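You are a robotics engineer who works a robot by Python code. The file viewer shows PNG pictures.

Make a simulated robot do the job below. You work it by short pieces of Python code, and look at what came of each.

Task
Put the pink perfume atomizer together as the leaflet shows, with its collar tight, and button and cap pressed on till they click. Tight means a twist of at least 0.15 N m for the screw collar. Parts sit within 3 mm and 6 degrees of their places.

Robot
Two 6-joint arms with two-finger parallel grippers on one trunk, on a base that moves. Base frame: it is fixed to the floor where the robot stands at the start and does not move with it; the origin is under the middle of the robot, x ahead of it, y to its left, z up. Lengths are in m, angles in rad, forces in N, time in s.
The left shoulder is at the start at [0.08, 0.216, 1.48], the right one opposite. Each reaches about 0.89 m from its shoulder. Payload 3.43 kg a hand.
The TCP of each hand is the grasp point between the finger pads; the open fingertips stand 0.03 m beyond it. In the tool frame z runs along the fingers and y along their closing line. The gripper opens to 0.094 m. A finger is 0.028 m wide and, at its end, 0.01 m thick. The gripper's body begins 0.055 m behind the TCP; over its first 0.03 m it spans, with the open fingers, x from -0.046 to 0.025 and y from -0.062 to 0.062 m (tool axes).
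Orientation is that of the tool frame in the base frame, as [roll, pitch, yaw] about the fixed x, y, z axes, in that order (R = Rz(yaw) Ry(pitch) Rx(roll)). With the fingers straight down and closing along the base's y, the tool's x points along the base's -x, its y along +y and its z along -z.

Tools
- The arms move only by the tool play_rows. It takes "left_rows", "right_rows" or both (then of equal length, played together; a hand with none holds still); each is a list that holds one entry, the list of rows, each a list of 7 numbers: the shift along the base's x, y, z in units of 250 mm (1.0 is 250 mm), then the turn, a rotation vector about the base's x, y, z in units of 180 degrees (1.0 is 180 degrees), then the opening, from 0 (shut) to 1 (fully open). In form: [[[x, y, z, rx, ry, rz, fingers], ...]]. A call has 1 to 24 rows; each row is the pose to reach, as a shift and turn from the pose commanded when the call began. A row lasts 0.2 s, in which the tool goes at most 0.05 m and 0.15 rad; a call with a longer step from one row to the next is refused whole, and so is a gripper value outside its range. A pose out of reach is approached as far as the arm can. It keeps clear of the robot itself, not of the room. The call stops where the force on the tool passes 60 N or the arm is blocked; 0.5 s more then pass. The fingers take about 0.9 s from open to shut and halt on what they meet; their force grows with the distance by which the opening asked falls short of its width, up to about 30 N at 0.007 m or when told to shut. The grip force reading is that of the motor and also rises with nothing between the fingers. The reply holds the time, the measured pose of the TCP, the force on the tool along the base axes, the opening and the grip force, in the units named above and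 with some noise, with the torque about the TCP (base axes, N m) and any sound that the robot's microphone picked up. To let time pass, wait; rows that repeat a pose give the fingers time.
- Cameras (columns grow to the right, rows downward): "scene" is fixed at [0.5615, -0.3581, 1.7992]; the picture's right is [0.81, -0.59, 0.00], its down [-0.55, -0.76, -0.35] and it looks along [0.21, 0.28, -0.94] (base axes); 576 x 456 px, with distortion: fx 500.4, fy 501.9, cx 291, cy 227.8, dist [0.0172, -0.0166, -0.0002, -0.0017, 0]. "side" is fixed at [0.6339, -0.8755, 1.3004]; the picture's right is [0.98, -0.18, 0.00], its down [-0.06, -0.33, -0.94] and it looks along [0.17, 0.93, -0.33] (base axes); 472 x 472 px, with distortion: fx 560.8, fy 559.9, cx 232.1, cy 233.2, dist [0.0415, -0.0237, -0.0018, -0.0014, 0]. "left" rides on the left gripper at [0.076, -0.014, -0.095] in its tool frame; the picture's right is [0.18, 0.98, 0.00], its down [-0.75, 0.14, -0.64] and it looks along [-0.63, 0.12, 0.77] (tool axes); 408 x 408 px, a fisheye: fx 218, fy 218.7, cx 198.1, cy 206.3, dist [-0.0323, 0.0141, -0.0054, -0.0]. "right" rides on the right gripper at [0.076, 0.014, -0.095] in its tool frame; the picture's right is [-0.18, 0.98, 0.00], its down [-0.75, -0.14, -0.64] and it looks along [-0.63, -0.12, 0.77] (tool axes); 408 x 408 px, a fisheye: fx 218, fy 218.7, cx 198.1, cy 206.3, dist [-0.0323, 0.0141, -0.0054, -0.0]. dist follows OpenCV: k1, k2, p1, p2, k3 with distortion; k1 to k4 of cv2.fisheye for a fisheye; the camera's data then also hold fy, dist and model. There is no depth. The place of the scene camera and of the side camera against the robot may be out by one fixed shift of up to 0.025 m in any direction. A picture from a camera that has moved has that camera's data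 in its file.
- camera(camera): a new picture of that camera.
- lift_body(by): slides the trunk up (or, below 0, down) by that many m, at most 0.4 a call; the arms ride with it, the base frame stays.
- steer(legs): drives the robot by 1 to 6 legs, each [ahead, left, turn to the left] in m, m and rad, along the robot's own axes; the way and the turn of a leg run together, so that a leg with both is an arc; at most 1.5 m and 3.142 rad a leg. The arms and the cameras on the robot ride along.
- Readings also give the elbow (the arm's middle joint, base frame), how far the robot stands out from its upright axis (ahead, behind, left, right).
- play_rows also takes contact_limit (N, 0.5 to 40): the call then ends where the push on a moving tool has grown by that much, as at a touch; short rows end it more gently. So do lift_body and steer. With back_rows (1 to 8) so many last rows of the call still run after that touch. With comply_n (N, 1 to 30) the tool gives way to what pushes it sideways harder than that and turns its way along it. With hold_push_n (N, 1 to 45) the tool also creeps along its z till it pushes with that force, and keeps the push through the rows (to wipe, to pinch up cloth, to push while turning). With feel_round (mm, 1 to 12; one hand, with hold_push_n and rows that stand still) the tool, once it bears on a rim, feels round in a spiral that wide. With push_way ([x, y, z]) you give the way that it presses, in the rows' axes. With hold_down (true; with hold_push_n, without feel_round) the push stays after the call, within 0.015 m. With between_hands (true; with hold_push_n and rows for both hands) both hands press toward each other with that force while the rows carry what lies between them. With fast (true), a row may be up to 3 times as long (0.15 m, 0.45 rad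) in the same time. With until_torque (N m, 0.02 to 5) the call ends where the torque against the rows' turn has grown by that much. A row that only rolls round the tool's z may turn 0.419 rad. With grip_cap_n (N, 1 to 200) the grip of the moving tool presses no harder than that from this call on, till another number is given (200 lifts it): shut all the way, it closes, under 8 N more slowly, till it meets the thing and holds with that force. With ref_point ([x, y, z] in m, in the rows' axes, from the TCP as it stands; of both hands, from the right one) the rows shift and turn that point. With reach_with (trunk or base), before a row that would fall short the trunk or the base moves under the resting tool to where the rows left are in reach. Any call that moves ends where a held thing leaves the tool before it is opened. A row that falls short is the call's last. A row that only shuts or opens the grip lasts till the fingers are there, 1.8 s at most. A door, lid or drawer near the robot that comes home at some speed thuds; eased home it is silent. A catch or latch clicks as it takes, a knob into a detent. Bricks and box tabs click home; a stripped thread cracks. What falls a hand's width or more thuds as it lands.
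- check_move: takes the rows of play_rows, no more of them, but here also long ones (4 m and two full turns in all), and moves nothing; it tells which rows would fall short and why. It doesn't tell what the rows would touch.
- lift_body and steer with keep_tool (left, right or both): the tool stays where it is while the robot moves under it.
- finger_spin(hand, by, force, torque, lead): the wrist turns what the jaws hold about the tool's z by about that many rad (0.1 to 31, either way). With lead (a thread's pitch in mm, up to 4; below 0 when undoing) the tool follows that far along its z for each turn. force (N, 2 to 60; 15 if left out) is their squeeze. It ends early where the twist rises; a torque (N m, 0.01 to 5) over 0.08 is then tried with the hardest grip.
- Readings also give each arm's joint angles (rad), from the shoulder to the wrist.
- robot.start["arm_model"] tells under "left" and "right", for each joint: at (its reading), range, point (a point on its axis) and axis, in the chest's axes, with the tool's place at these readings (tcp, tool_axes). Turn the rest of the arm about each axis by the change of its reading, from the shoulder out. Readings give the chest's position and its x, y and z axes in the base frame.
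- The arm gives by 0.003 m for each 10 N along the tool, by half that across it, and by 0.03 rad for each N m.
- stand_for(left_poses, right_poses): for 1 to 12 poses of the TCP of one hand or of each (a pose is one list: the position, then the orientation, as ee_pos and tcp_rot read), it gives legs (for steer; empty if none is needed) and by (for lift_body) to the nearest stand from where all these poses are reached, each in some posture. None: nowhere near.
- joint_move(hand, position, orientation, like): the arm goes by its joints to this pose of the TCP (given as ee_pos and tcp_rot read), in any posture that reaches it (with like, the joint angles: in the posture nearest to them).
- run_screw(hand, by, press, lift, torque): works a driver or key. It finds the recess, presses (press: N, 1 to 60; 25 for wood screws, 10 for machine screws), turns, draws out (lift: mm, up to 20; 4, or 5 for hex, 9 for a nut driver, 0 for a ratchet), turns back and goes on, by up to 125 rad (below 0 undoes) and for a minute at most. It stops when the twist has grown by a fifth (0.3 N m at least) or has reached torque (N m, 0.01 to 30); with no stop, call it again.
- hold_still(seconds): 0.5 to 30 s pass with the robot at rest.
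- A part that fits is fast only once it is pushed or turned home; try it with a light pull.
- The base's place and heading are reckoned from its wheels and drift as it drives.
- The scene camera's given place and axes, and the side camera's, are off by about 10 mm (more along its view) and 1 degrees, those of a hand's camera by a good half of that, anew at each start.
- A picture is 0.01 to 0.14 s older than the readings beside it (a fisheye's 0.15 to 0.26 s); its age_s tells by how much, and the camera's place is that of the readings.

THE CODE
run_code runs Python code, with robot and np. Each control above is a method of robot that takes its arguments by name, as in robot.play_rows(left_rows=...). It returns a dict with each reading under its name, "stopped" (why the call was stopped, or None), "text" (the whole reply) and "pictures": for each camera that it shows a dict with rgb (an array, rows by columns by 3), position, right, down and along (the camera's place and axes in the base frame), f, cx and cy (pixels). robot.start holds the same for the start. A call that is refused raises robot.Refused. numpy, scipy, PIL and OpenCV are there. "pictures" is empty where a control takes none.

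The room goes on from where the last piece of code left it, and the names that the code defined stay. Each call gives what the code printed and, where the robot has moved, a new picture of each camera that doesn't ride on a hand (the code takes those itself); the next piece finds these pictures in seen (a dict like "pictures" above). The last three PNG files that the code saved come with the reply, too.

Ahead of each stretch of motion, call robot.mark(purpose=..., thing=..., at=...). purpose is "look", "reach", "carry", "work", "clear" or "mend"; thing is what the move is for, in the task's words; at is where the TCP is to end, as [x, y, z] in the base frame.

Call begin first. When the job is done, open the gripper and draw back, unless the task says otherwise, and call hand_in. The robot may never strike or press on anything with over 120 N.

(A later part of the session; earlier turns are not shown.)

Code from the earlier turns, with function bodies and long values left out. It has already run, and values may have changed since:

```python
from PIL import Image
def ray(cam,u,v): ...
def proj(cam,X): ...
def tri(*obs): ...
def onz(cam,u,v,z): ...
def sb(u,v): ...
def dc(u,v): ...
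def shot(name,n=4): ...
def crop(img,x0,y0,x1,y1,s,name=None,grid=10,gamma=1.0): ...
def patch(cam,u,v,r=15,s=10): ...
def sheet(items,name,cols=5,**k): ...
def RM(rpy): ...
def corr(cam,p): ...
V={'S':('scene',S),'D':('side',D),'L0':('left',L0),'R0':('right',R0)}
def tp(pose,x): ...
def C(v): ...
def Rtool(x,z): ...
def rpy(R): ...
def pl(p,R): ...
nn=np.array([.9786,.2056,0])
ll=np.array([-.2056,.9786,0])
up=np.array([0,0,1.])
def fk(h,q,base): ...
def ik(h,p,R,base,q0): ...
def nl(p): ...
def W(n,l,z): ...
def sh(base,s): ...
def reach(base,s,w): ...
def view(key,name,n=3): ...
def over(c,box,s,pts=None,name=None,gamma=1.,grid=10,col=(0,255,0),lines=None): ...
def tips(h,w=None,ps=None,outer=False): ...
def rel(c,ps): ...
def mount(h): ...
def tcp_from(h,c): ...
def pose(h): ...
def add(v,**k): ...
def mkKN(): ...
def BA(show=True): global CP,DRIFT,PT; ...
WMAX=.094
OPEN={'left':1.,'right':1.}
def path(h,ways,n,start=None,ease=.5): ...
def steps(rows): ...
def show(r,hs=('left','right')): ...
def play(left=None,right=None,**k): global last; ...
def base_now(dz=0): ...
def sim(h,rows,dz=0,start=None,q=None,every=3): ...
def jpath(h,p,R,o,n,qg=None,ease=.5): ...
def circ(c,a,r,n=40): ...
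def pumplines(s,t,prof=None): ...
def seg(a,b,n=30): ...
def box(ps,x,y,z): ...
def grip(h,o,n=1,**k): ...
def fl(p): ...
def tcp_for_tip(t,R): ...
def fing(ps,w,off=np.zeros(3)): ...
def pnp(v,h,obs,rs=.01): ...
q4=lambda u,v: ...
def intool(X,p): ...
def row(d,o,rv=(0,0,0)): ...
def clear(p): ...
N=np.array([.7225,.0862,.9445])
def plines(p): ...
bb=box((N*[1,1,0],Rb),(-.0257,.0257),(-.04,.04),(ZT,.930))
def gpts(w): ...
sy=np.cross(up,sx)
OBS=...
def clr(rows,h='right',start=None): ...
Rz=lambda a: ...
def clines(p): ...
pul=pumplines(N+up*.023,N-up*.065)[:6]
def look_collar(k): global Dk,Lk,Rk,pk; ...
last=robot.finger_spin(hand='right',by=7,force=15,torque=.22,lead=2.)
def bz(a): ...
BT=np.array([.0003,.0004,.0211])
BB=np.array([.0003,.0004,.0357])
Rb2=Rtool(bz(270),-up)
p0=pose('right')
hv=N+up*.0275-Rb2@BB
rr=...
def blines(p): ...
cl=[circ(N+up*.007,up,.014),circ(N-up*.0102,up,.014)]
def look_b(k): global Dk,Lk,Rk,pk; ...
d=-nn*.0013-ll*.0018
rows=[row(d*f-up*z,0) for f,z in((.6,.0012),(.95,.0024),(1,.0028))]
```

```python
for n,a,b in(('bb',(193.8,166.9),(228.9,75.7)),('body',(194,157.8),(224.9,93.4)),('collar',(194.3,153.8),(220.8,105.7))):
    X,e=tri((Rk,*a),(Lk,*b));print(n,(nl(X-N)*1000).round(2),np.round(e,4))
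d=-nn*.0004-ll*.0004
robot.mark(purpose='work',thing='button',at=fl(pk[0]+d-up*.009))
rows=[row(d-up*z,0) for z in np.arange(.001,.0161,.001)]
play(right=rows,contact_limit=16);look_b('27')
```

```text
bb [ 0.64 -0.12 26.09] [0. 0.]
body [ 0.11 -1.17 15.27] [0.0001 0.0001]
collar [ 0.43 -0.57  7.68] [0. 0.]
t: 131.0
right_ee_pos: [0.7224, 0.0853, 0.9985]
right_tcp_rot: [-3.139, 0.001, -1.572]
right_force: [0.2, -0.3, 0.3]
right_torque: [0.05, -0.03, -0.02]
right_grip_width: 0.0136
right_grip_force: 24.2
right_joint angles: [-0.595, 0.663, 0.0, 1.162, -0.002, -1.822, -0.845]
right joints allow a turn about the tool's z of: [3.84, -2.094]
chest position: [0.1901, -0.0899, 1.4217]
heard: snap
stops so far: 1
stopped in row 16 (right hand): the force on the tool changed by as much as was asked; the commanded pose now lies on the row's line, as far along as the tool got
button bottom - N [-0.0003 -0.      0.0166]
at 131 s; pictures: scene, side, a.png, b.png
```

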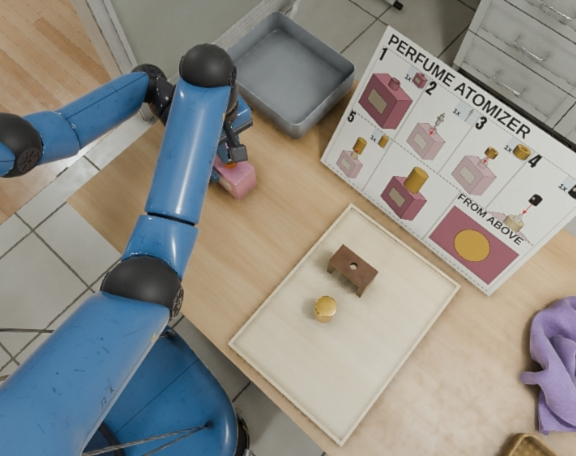

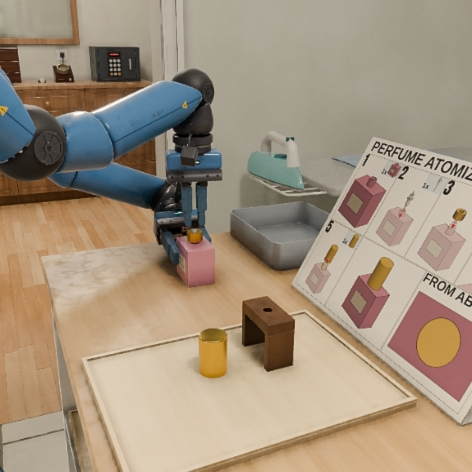

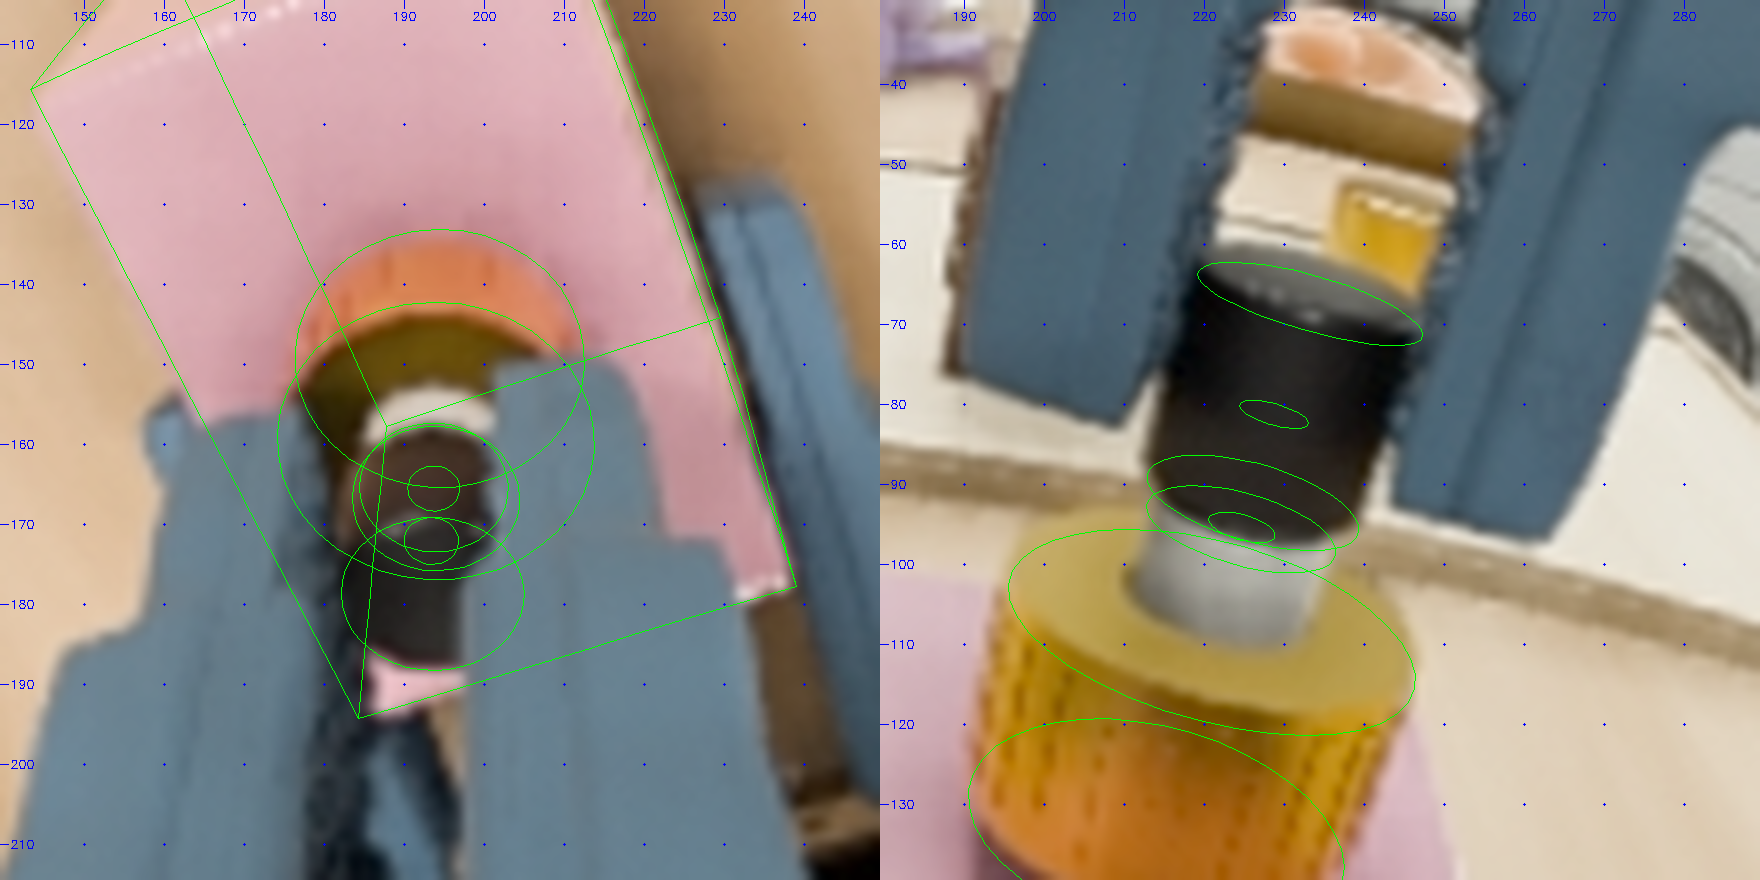

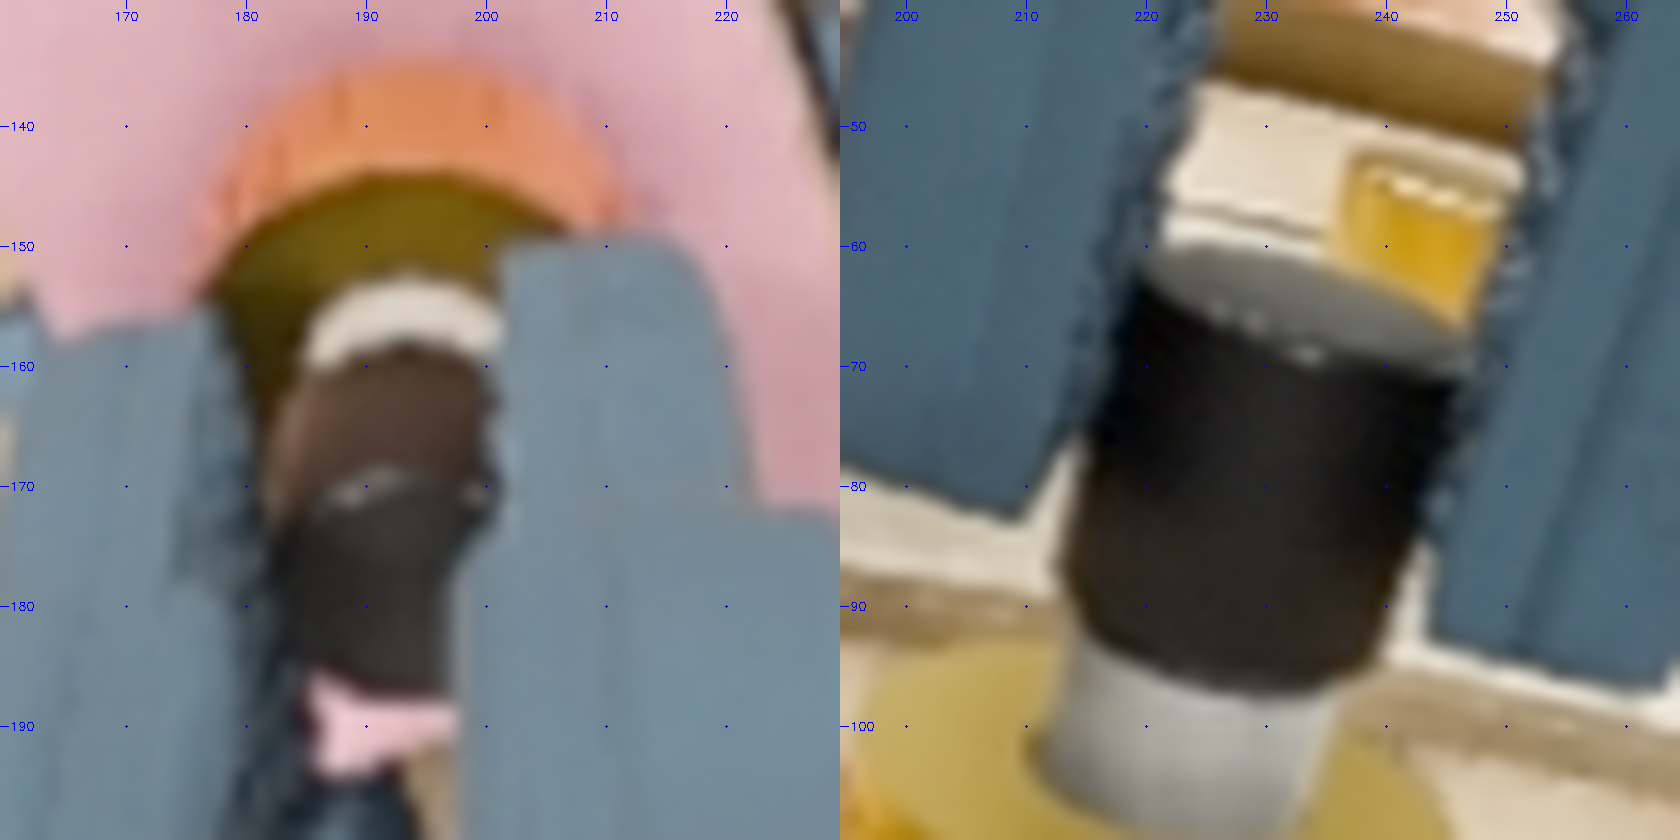

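```python
robot.mark(purpose='work',thing='button',at=fl(pk[0]+up*.001))
play(right=[row(up*z,0) for z in(.0004,.0008,.0012,.0012,.0012)],contact_limit=4.5)
L28c=view('L28','left');print(nl(tp(V['L28'][1]['pose']['right'],BB)-N),last['left_force'])
over(L28c,(195,40,265,110),12,None,gamma=.7,name='a.png')
```

```text
t: 132.3
right_ee_pos: [0.7222, 0.0853, 0.9985]
right_tcp_rot: [-3.135, 0.002, -1.571]
right_force: [-0.6, 1.2, 0.6]
right_torque: [0.0, 0.01, -0.01]
right_grip_width: 0.0136
right_grip_force: 24.4
right_joint angles: [-0.595, 0.66, 0.0, 1.168, -0.003, -1.822, -0.843]
right joints allow a turn about the tool's z of: [3.84, -2.094]
chest position: [0.1905, -0.0896, 1.4218]
stops so far: 1
stopped in row 4 (right hand): the force on the tool changed by as much as was asked; the commanded pose now lies on the row's line, as far along as the tool got
[-0.0003 -0.0005  0.0178] [0.5, -1.7, 1.8]
at 132 s; pictures: scene, side, a.png
```

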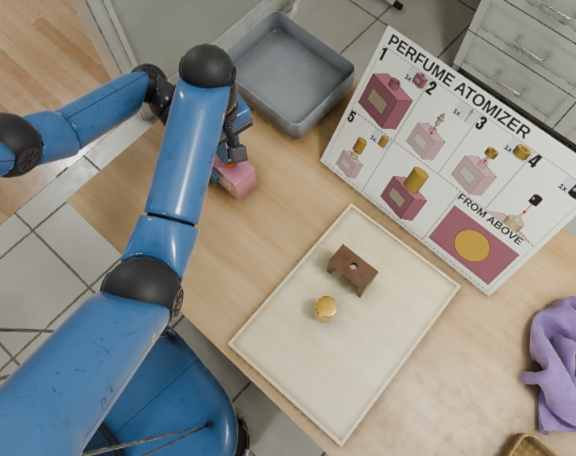

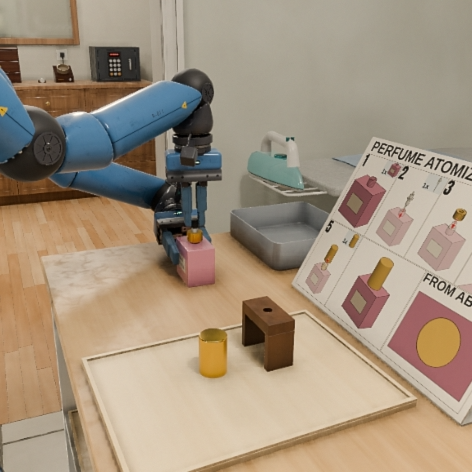

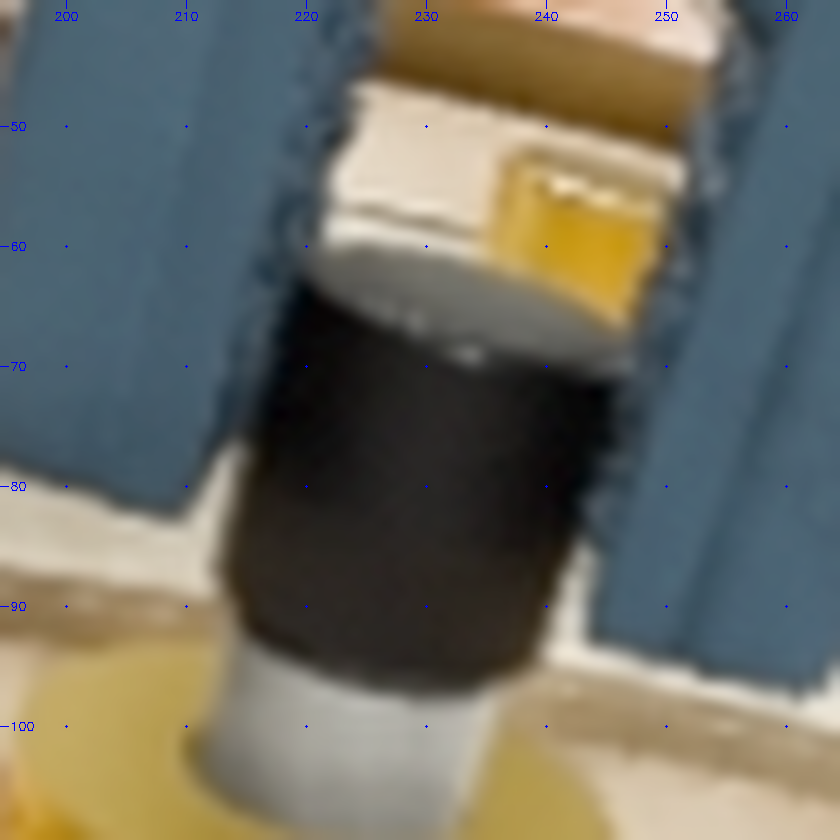

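```python
cp_=PT['captop'].copy()
OBS['pump']=(N*[1,1,0]+up*.953,np.eye(3),np.array([.006,.006,.024]))
Rk_=Rtool(-sy,-up)
p0=pose('right');o=.058/WMAX
hv=cp_*[1,1,0]+up*.957
OPEN['right']=.3
rr=path('right',[(p0[0]+up*.012-ll*.035,None,.42),(hv+ll*.075+nn*.012+up*.017,Rk_,o),(hv,Rk_,o)],15,ease=.9)
print(steps(rr));clr(rr);sim('right',rr,every=2)
```

```text
(np.float64(0.043270741118414946), np.float64(0.06762099064176194))
stand [213, 210, 206, 196, 180, 152, 116, 78, 41, 14, 18, 22, 22, 22, 22]
cap [253, 250, 245, 234, 215, 192, 155, 111, 70, 37, 17, 13, 10, 9, 8]
bottle [38, 41, 46, 49, 49, 62, 92, 126, 160, 193, 214, 230, 240, 246, 248]
pump [7, 6, 5, 20, 47, 81, 117, 146, 178, 209, 235, 253, 264, 270, 273]
table [100, 103, 108, 111, 110, 106, 99, 90, 81, 74, 68, 63, 60, 59, 58]
0 [-0.59  0.66  0.    1.18 -0.   -1.83 -0.85] 0.0 tcp [ 0.725 -0.067  0.999] wrist [ 0.724 -0.067  1.204] elbow [ 0.449 -0.224  1.158]
2 [-0.57  0.64  0.    1.24 -0.   -1.87 -0.87] 0.0 tcp [ 0.726 -0.085  1.007] wrist [ 0.725 -0.085  1.212] elbow [ 0.448 -0.233  1.153]
4 [-0.5   0.55  0.    1.39 -0.   -1.94 -0.96] 0.0 tcp [ 0.717 -0.13   1.009] wrist [ 0.716 -0.13   1.214] elbow [ 0.434 -0.257  1.133]
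6 [-0.39  0.41  0.    1.59 -0.   -2.   -1.17] 0.0 tcp [ 0.691 -0.201  0.997] wrist [ 0.69  -0.201  1.202] elbow [ 0.401 -0.294  1.104]
8 [-0.24  0.27  0.    1.74  0.   -2.01 -1.44] 0.0004 tcp [ 0.663 -0.278  0.979] wrist [ 0.662 -0.278  1.184] elbow [ 0.363 -0.327  1.083]
10 [-0.1   0.21  0.    1.78  0.   -1.99 -1.59] 0.0 tcp [ 0.65  -0.339  0.966] wrist [ 0.65  -0.339  1.171] elbow [ 0.345 -0.346  1.076]
12 [-0.02  0.2   0.    1.77  0.   -1.97 -1.66] 0.0 tcp [ 0.645 -0.371  0.959] wrist [ 0.645 -0.371  1.164] elbow [ 0.339 -0.354  1.074]
14 [ 0.    0.2   0.    1.77  0.   -1.97 -1.68] 0.0 tcp [ 0.644 -0.38   0.957] wrist [ 0.644 -0.38   1.162] elbow [ 0.338 -0.356  1.074]
at 132 s; pictures: none, as the robot has not moved
```

```python
rr=path('right',[(p0[0]+up*.010-ll*.035,None,.42),(hv+ll*.075+nn*.007+up*.011,Rk_,.55),(hv,Rk_,o)],15,ease=.9)
clr(rr)
robot.mark(purpose='clear',thing='button',at=fl(p0[0]))
grip('right',.3)
robot.mark(purpose='reach',thing='cap',at=fl(cp_*[1,1,0]+up*.931))
play(right=rr)
R29c=view('R29','right');D29c=view('D29','side');L29c=view('L29','left');S29c=view('S29','scene');p29=V['R29'][1]['pose']['right'];print(p29[0]-hv)
kl=[circ(cp_,up,.0185),circ(cp_-up*.053,up,.0185)]
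a=over(R29c,(130,100,260,230),7,tips('right'),lines=kl)
b=over(D29c,(170,295,261,386),10,tips('right'),lines=kl)
Image.fromarray(np.hstack([a,b])).save('a.png')
a=over(L29c,(170,50,280,160),8);b=over(S29c,(205,130,260,185),16)
Image.fromarray(np.hstack([a,b])).save('b.png')
```

```text
stand [213, 210, 205, 194, 178, 151, 115, 78, 43, 21, 23, 23, 22, 22, 22]
cap [253, 250, 244, 232, 213, 188, 154, 110, 69, 36, 16, 11, 9, 9, 8]
bottle [38, 41, 45, 47, 46, 60, 90, 124, 159, 190, 212, 229, 240, 245, 248]
pump [7, 6, 5, 20, 47, 81, 115, 143, 176, 207, 234, 253, 264, 270, 273]
table [100, 102, 107, 109, 107, 102, 94, 84, 75, 68, 64, 61, 60, 59, 58]
t: 133.1
right_ee_pos: [0.7224, 0.0853, 0.9983]
right_tcp_rot: [-3.135, 0.002, -1.571]
right_force: [0.3, -0.4, 0.5]
right_mean force: [0.02, 0.02, 0.51]
right_torque: [-0.02, 0.02, -0.01]
right_grip_width: 0.0287
right_grip_force: 0.1
right_joint angles: [-0.595, 0.66, 0.0, 1.168, -0.003, -1.82, -0.843]
right joints allow a turn about the tool's z of: [3.84, -2.094]
chest position: [0.1905, -0.0896, 1.4218]
stops so far: 1
t: 136.6
right_ee_pos: [0.7086, -0.2393, 0.9563]
right_tcp_rot: [-3.135, 0.002, -1.329]
right_force: [-0.3, -0.1, -1.1]
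right_torque: [0.04, 0.01, 0.02]
right_grip_width: 0.0568
right_grip_force: 0.1
right_joint angles: [0.003, 0.195, 0.0, 1.772, 0.003, -1.962, -1.686]
right joints allow a turn about the tool's z of: [4.538, -1.222]
chest position: [0.1905, -0.0895, 1.4218]
stops so far: 1
[0.0008 0.0007 0.0007]
at 137 s; pictures: scene, side, a.png, b.png
```

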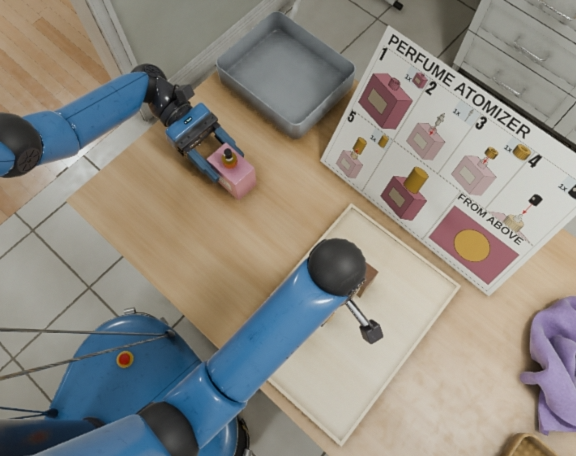

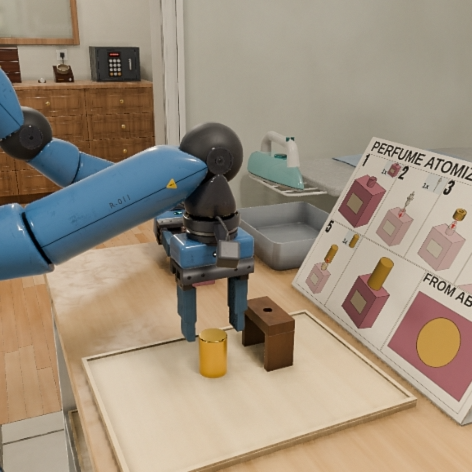

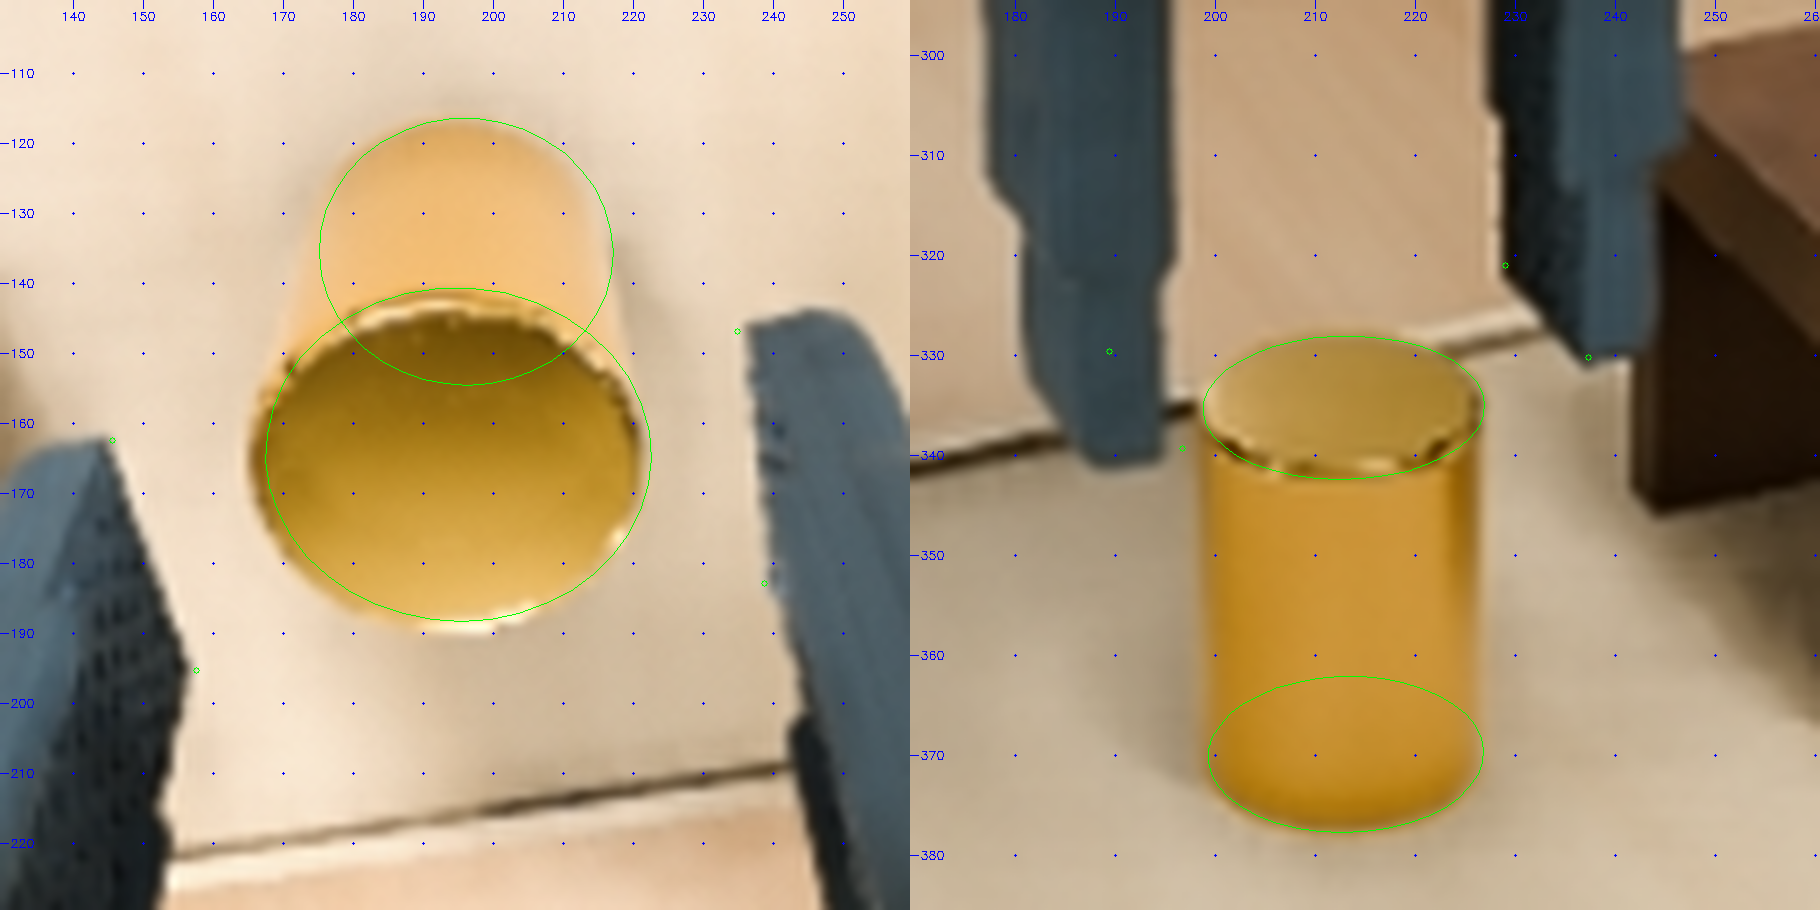

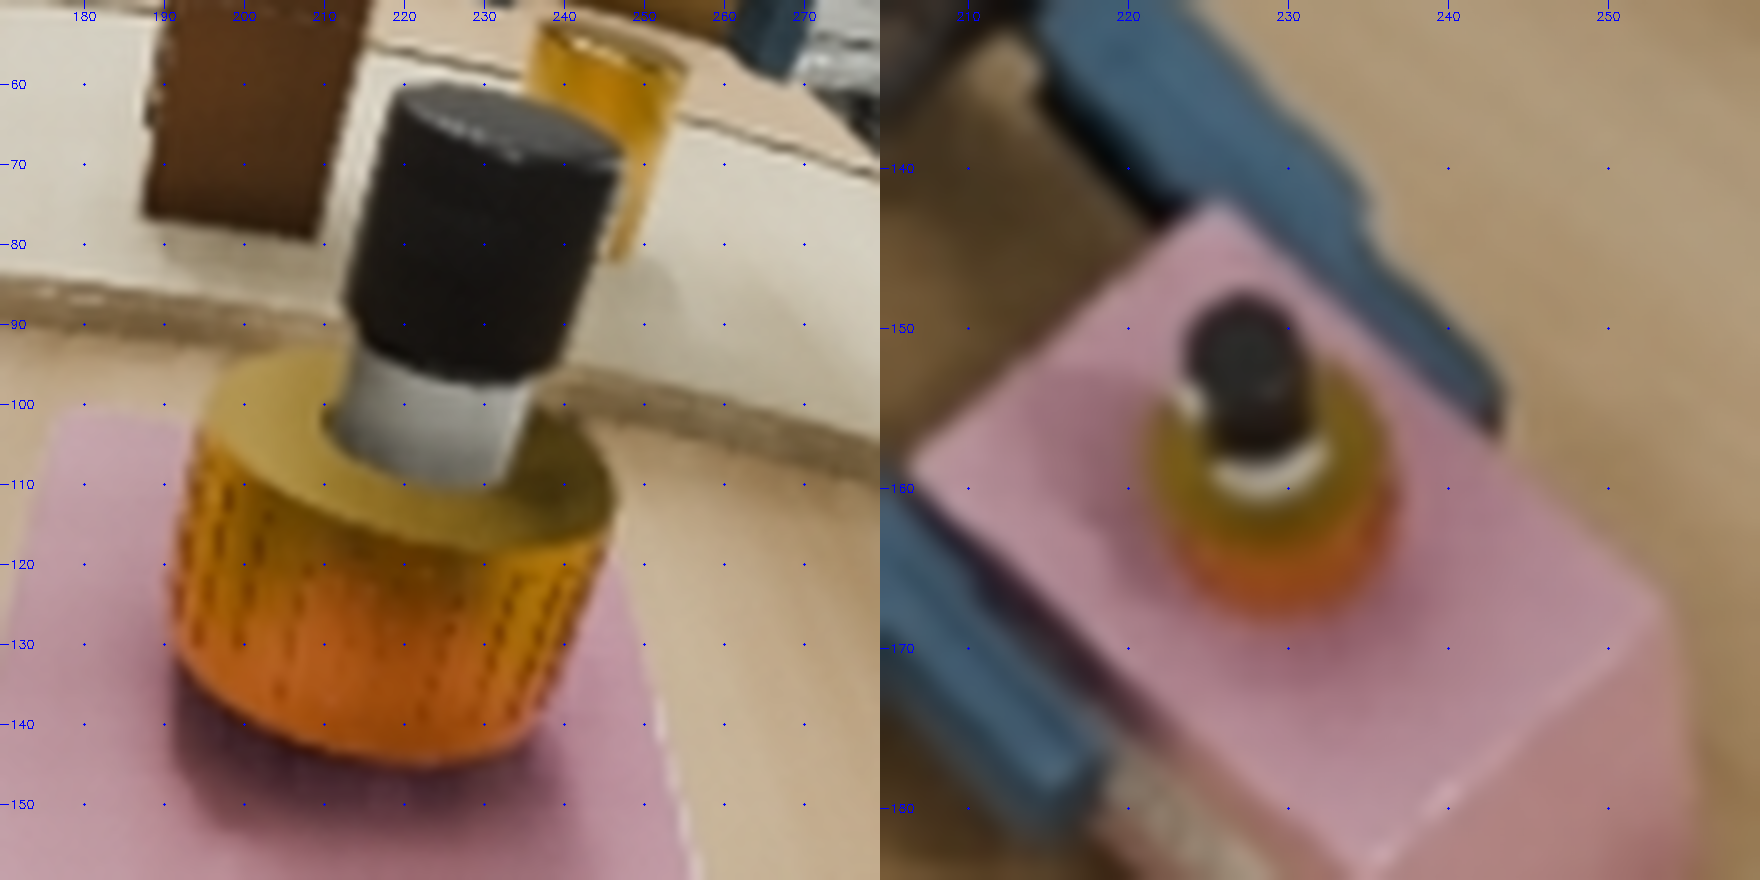

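```python
uv=proj(R29c,cp_)[0]+[-1.8,1.0];k29=onz(R29c,*uv,.921);print(k29)
tg=k29*[1,1,0]-Rk_[:,1]*.0004+up*.932
play(right=path('right',[(tg,Rk_,.05/WMAX)],4,ease=.7))
grip('right',0,grip_cap_n=30)
R30c=view('R30','right');D30c=view('D30','side');p30=V['R30'][1]['pose']['right'];print(p30[0]-tg,intool([k29,k29-up*.053],p30))
kl=[circ(k29,up,.0187),circ(k29-up*.053,up,.0187)]
a=over(R30c,(130,100,260,230),7,tips('right'),lines=kl)
b=over(D30c,(170,295,261,386),10,tips('right'),lines=kl)
Image.fromarray(np.hstack([a,b])).save('a.png')
KT,KB=intool([k29,k29-up*.053],p30)
Rk2=Rtool(bz(272),-up);hv=N+up*.039-Rk2@KB
rr=path('right',[(p30[0]+up*.022+ll*.015,None,0),(W(.66,-.28,.972),None,0),(W(.735,-.125,1.04),Rk2,0),(hv,Rk2,0)],17,ease=.95)
print(steps(rr));clr([w[:6]+[.4] for w in rr]);sim('right',rr,every=1)
```

```text
[ 0.7095 -0.2382  0.921 ]
t: 137.8
right_ee_pos: [0.7087, -0.2383, 0.9304]
right_tcp_rot: [3.138, -0.002, -1.322]
right_force: [0.6, -0.7, -0.6]
right_torque: [0.02, 0.04, -0.01]
right_grip_width: 0.0498
right_grip_force: 0.1
right_joint angles: [0.0, 0.18, 0.0, 1.707, -0.002, -1.89, -1.689]
right joints allow a turn about the tool's z of: [4.538, -1.222]
chest position: [0.1906, -0.0896, 1.4218]
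stops so far: 1
t: 138.9
right_ee_pos: [0.7091, -0.2389, 0.9306]
right_tcp_rot: [3.138, -0.002, -1.322]
right_force: [0.1, -0.2, 0.5]
right_mean force: [-0.11, -0.33, 0.63]
right_torque: [0.03, -0.02, -0.01]
right_grip_width: 0.0367
right_grip_force: 30.2
right_joint angles: [0.0, 0.182, 0.0, 1.707, -0.003, -1.892, -1.688]
right joints allow a turn about the tool's z of: [4.538, -1.222]
chest position: [0.1905, -0.0896, 1.4218]
stops so far: 1
[-0.0013 -0.0008 -0.0003] [[-0.0005 -0.0011  0.0107]
 [-0.0007 -0.0013  0.0637]]
(np.float64(0.043188796819483496), np.float64(0.06661498326629828))
stand [29, 29, 29, 29, 28, 24, 46, 79, 114, 148, 179, 206, 228, 239, 245, 248, 249]
cap [0, 0, 0, 4, 10, 35, 71, 110, 153, 194, 230, 251, 266, 277, 283, 286, 287]
bottle [240, 239, 237, 230, 214, 189, 157, 125, 100, 82, 78, 81, 84, 86, 86, 87, 87]
pump [269, 268, 264, 255, 236, 206, 173, 145, 122, 92, 64, 45, 38, 39, 41, 41, 41]
table [34, 38, 47, 56, 62, 67, 75, 89, 107, 124, 136, 143, 146, 147, 148, 148, 148]
0 [-0.    0.18  0.    1.71 -0.   -1.9  -1.69] 0.0 tcp [ 0.644 -0.379  0.933] wrist [ 0.645 -0.378  1.138] elbow [ 0.333 -0.355  1.072]
1 [-0.01  0.18  0.    1.72 -0.   -1.91 -1.68] 0.0 tcp [ 0.644 -0.377  0.937] wrist [ 0.645 -0.376  1.142] elbow [ 0.334 -0.355  1.073]
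2 [-0.02  0.19  0.    1.75 -0.   -1.94 -1.67] 0.0 tcp [ 0.644 -0.372  0.946] wrist [ 0.645 -0.371  1.151] elbow [ 0.335 -0.354  1.073]
3 [-0.04  0.2   0.    1.76 -0.   -1.96 -1.65] 0.0 tcp [ 0.645 -0.362  0.955] wrist [ 0.646 -0.361  1.16 ] elbow [ 0.338 -0.351  1.074]
4 [-0.09  0.21  0.    1.77 -0.   -1.98 -1.6 ] 0.0 tcp [ 0.648 -0.342  0.961] wrist [ 0.649 -0.342  1.166] elbow [ 0.342 -0.346  1.075]
5 [-0.16  0.23  0.    1.75 -0.   -1.99 -1.53] 0.0 tcp [ 0.654 -0.311  0.966] wrist [ 0.655 -0.31   1.171] elbow [ 0.35  -0.337  1.078]
6 [-0.24  0.27  0.    1.72 -0.   -2.   -1.44] 0.0 tcp [ 0.661 -0.275  0.974] wrist [ 0.662 -0.274  1.178] elbow [ 0.361 -0.326  1.082]
7 [-0.31  0.33  0.    1.67 -0.   -2.01 -1.34] 0.0008 tcp [ 0.675 -0.24   0.987] wrist [ 0.675 -0.24   1.192] elbow [ 0.38  -0.312  1.092]
8 [-0.37  0.42  0.    1.59 -0.   -2.01 -1.22] 0.0027 tcp [ 0.696 -0.206  1.004] wrist [ 0.694 -0.206  1.209] elbow [ 0.405 -0.295  1.106]
9 [-0.42  0.51  0.    1.5   0.   -2.01 -1.1 ] 0.0016 tcp [ 0.715 -0.174  1.022] wrist [ 0.714 -0.174  1.227] elbow [ 0.429 -0.277  1.125]
10 [-0.46  0.59  0.    1.4   0.   -2.   -1.02] 0.0 tcp [ 0.729 -0.144  1.035] wrist [ 0.729 -0.144  1.24 ] elbow [ 0.448 -0.259  1.143]
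11 [-0.5   0.65  0.    1.33  0.   -1.97 -0.97] 0.0 tcp [ 0.736 -0.118  1.041] wrist [ 0.736 -0.118  1.246] elbow [ 0.457 -0.245  1.155]
12 [-0.54  0.67  0.    1.29  0.   -1.97 -0.93] 0.0 tcp [ 0.733 -0.095  1.044] wrist [ 0.733 -0.095  1.249] elbow [ 0.459 -0.234  1.161]
13 [-0.57  0.68  0.    1.28  0.   -1.96 -0.9 ] 0.0 tcp [ 0.728 -0.08   1.046] wrist [ 0.728 -0.08   1.251] elbow [ 0.458 -0.226  1.164]
14 [-0.59  0.69  0.    1.27  0.   -1.96 -0.89] 0.0 tcp [ 0.725 -0.07   1.047] wrist [ 0.725 -0.07   1.252] elbow [ 0.457 -0.221  1.166]
15 [-0.6   0.69  0.    1.27  0.   -1.96 -0.88] 0.0 tcp [ 0.724 -0.066  1.047] wrist [ 0.724 -0.066  1.252] elbow [ 0.457 -0.219  1.166]
16 [-0.6   0.69  0.    1.26  0.   -1.96 -0.88] 0.0 tcp [ 0.723 -0.065  1.047] wrist [ 0.723 -0.065  1.252] elbow [ 0.456 -0.218  1.167]
at 139 s; pictures: scene, side, a.png
```

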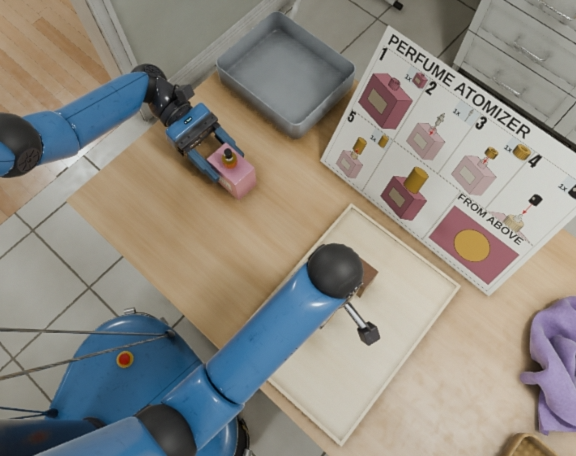

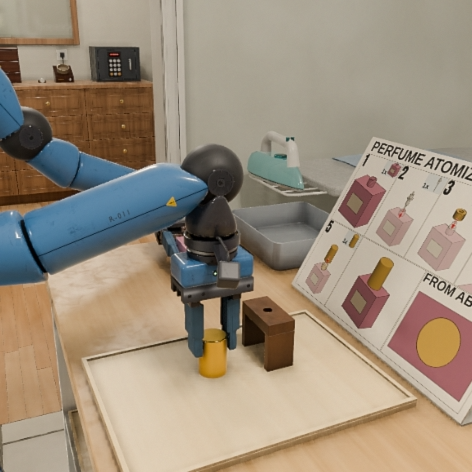

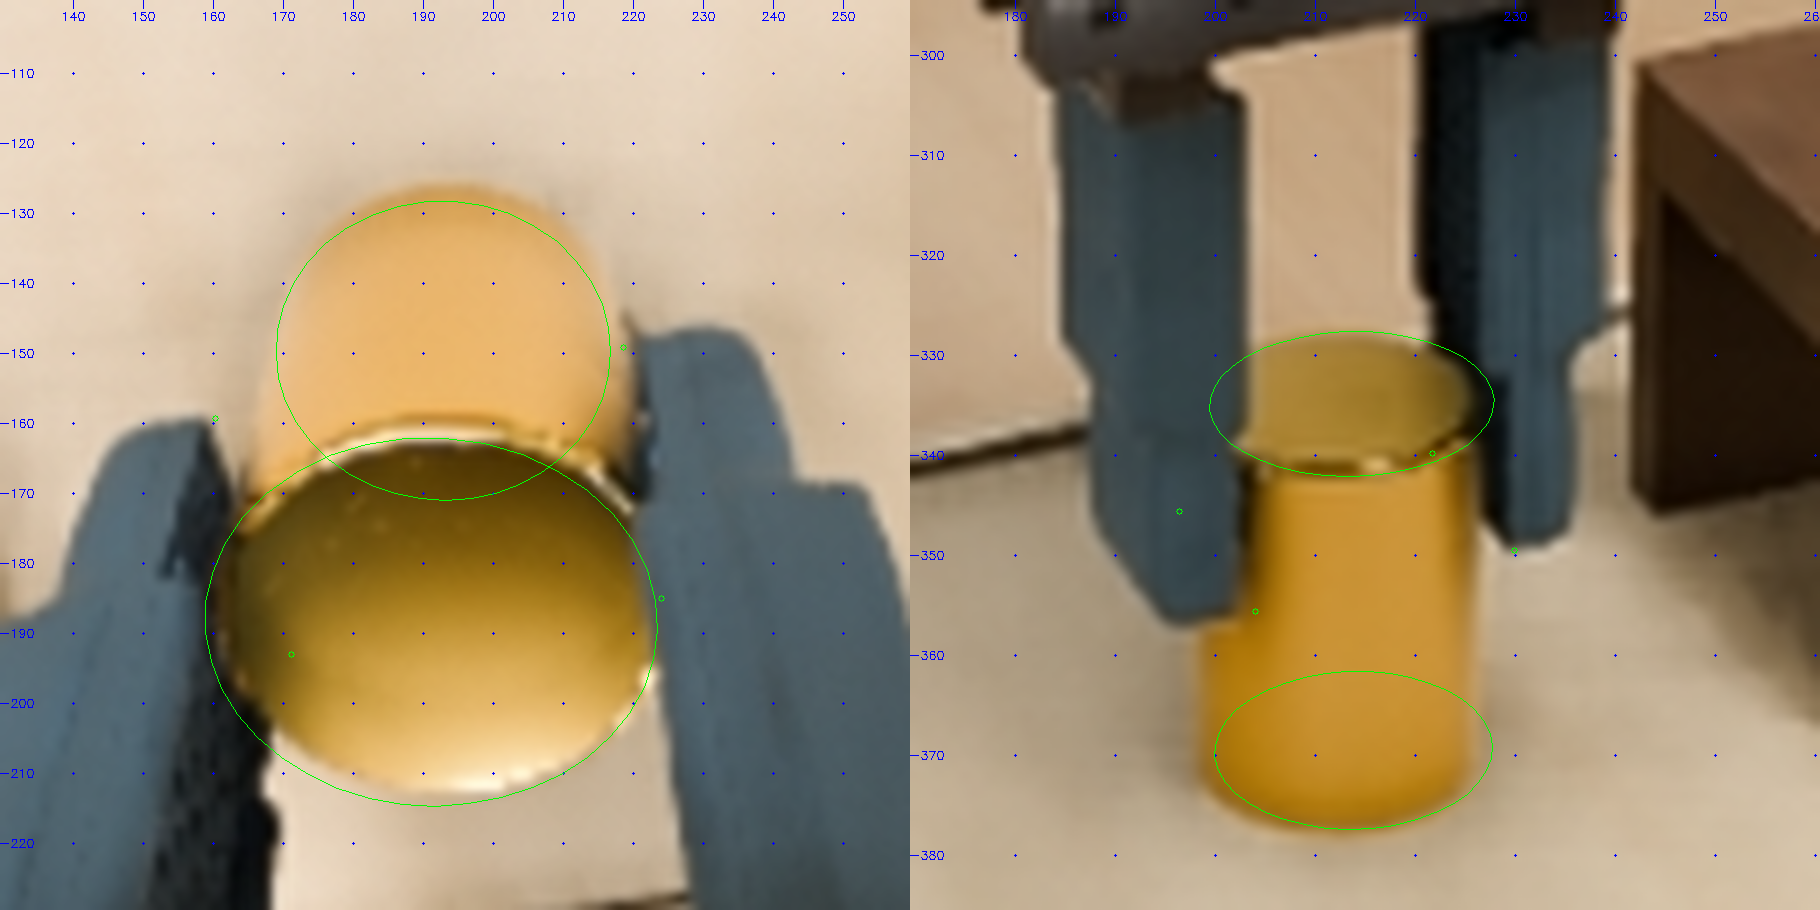

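```python
KT=np.array([.001,.0002,.0107]);KB=np.array([.001,.0001,.0637])
hv=N+up*.039-Rk2@KB
rr=path('right',[(p30[0]+up*.02+ll*.015,None,0),(W(.665,-.275,.968),None,0),(W(.742,-.125,1.037),Rk2,0),(hv,Rk2,0)],17,ease=.95)
print(steps(rr));clr([w[:6]+[.4] for w in rr]);sim('right',rr,every=4)
robot.mark(purpose='carry',thing='cap',at=fl(hv-up*.03))
play(right=rr)
def klines(p): return [circ(tp(p,KT),p[1][:,2],.0187),circ(tp(p,KB),p[1][:,2],.0187)]
def look_k(k):
    global Rk,Lk,Dk,pk
    Rk=view('R'+k,'right');Lk=view('L'+k,'left');Dk=view('D'+k,'side');pk=V['R'+k][1]['pose']['right'];print('cap bottom - N',nl(tp(pk,KB)-N),pk[1][:,2])
    a=over(Rk,(120,50,260,190),6,None,gamma=1,lines=klines(pk)+cl+bb)
    b=over(Lk,(160,20,300,160),6,None,gamma=.8,lines=klines(pk)+cl)
    Image.fromarray(np.hstack([a,b])).save('a.png')
    over(Dk,(165,185,225,255),14,None,gamma=.8,name='b.png',lines=klines(pk)+cl)
look_k('31')
```

```text
(np.float64(0.043783141032753645), np.float64(0.06828665773854625))
stand [29, 29, 29, 28, 25, 22, 47, 80, 115, 149, 181, 208, 228, 239, 246, 249, 250]
cap [0, 0, 0, 2, 8, 35, 72, 112, 155, 196, 229, 251, 267, 278, 284, 287, 288]
bottle [239, 238, 236, 228, 211, 184, 154, 121, 95, 77, 74, 79, 83, 85, 86, 87, 87]
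pump [269, 267, 263, 253, 233, 203, 168, 139, 119, 87, 59, 42, 36, 38, 40, 41, 42]
table [34, 38, 47, 55, 60, 64, 70, 83, 102, 120, 133, 140, 145, 147, 148, 148, 148]
0 [-0.    0.18  0.    1.71 -0.   -1.9  -1.69] 0.0 tcp [ 0.644 -0.379  0.933] wrist [ 0.645 -0.378  1.138] elbow [ 0.333 -0.355  1.072]
4 [-0.1   0.21  0.    1.75 -0.   -1.97 -1.59] 0.0 tcp [ 0.65  -0.34   0.959] wrist [ 0.651 -0.339  1.164] elbow [ 0.343 -0.346  1.075]
8 [-0.37  0.44  0.    1.55 -0.   -1.99 -1.22] 0.0 tcp [ 0.701 -0.203  1.   ] wrist [ 0.702 -0.203  1.205] elbow [ 0.41  -0.293  1.11 ]
12 [-0.54  0.69  0.    1.26  0.   -1.95 -0.93] 0.0 tcp [ 0.738 -0.094  1.043] wrist [ 0.738 -0.094  1.248] elbow [ 0.462 -0.232  1.165]
16 [-0.6   0.7   0.    1.25  0.   -1.95 -0.88] 0.0 tcp [ 0.725 -0.063  1.047] wrist [ 0.725 -0.063  1.252] elbow [ 0.458 -0.217  1.168]
t: 142.7
right_ee_pos: [0.7233, 0.0864, 1.0458]
right_tcp_rot: [-3.138, 0.0, -1.534]
right_force: [-0.8, -0.1, 0.1]
right_torque: [-0.04, 0.01, 0.01]
right_grip_width: 0.0367
right_grip_force: 30.0
right_joint angles: [-0.597, 0.696, 0.0, 1.255, -0.002, -1.95, -0.878]
right joints allow a turn about the tool's z of: [3.84, -2.094]
chest position: [0.1915, -0.0884, 1.4226]
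stops so far: 1
cap bottom - N [ 0.0003 -0.0009  0.0373] [ 0.0029  0.0002 -1.    ]
at 143 s; pictures: scene, side, a.png, b.png
```

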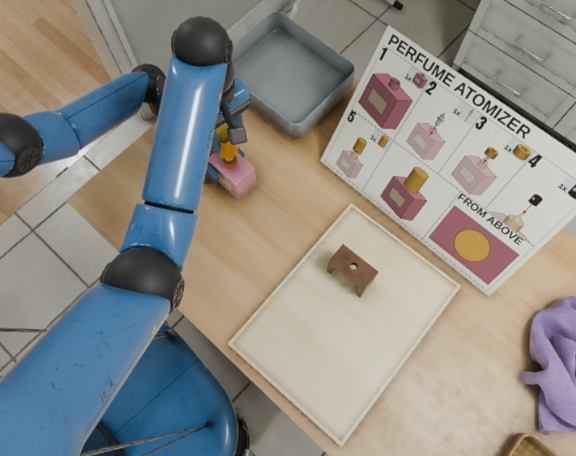

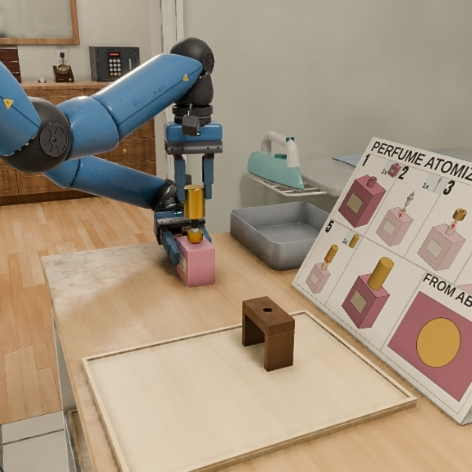

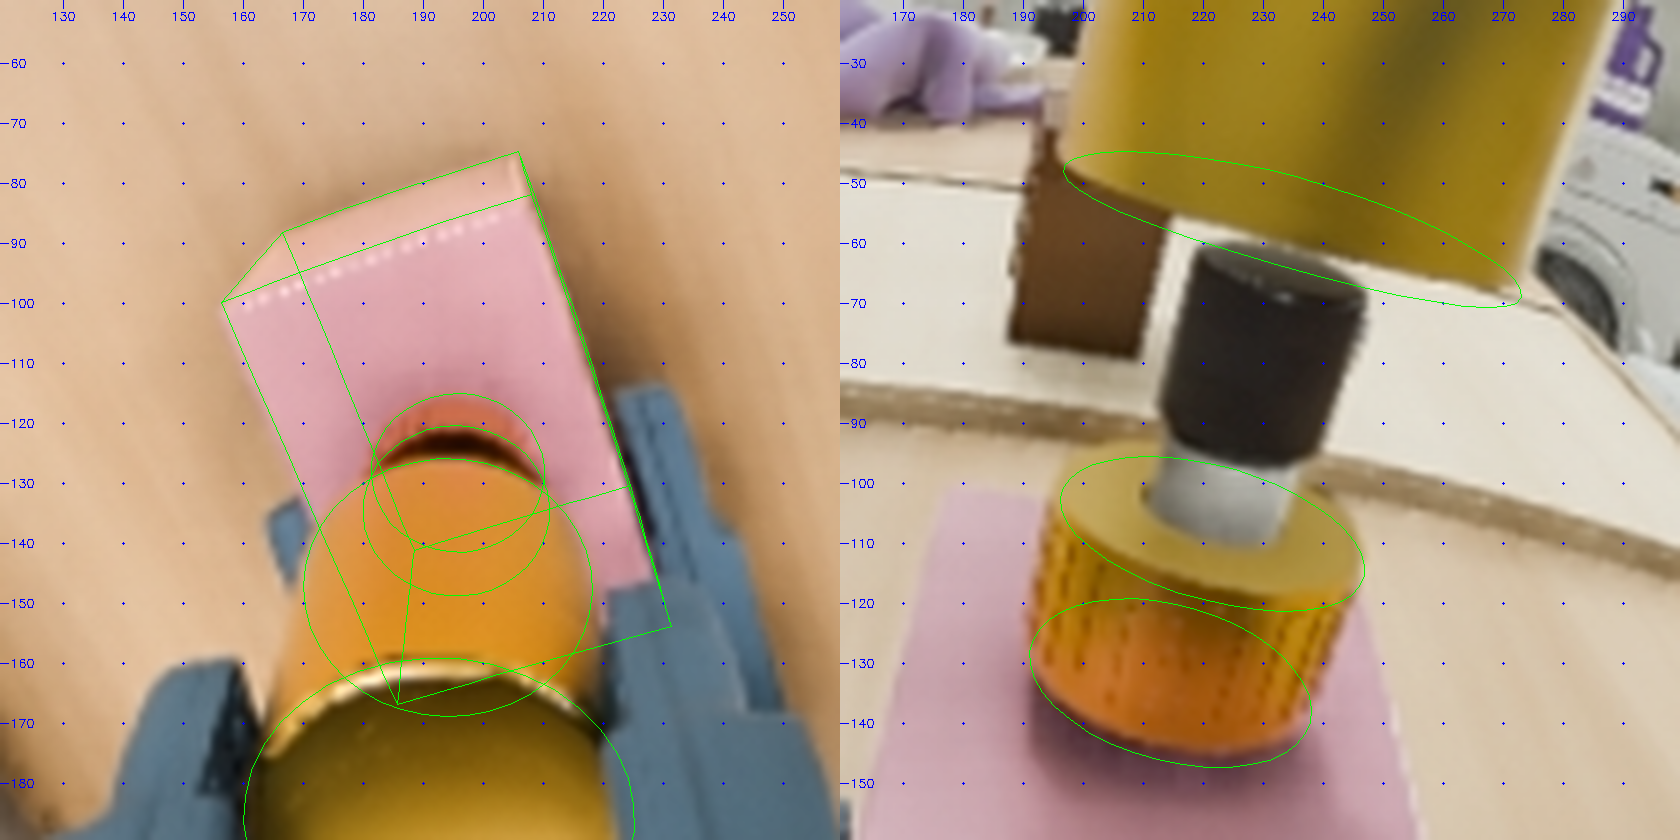

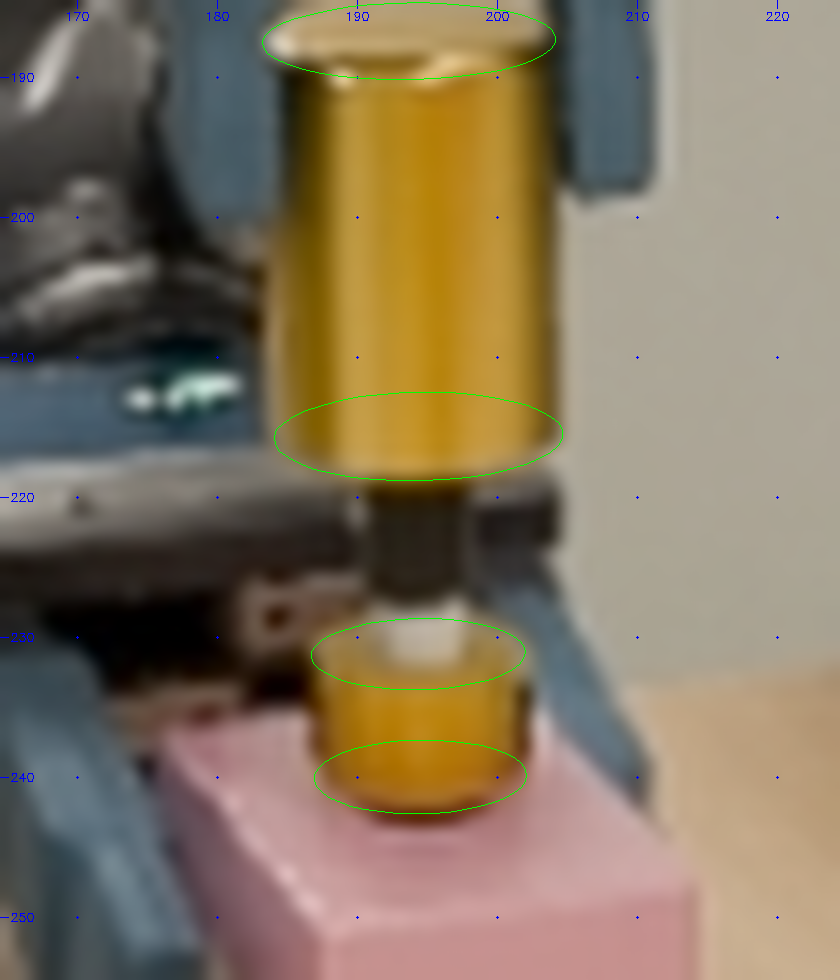

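```python
d=nn*.0003+ll*.0012
play(right=[row(d*f-up*z,0) for f,z in((.5,.004),(1,.011),(1,.019),(1,.025),(1,.0272),(1,.0276))]);look_k('32')
```

```text
t: 144.2
right_ee_pos: [0.7227, 0.087, 1.0184]
right_tcp_rot: [-3.138, 0.0, -1.534]
right_force: [0.1, -0.3, -0.8]
right_torque: [0.01, 0.0, 0.0]
right_grip_width: 0.0367
right_grip_force: 30.2
right_joint angles: [-0.599, 0.677, 0.0, 1.201, -0.002, -1.876, -0.878]
right joints allow a turn about the tool's z of: [3.84, -2.094]
chest position: [0.1915, -0.0883, 1.4226]
stops so far: 1
cap bottom - N [0.0005 0.0001 0.0098] [ 0.0051 -0.0004 -1.    ]
at 144 s; pictures: scene, side, a.png, b.png
```

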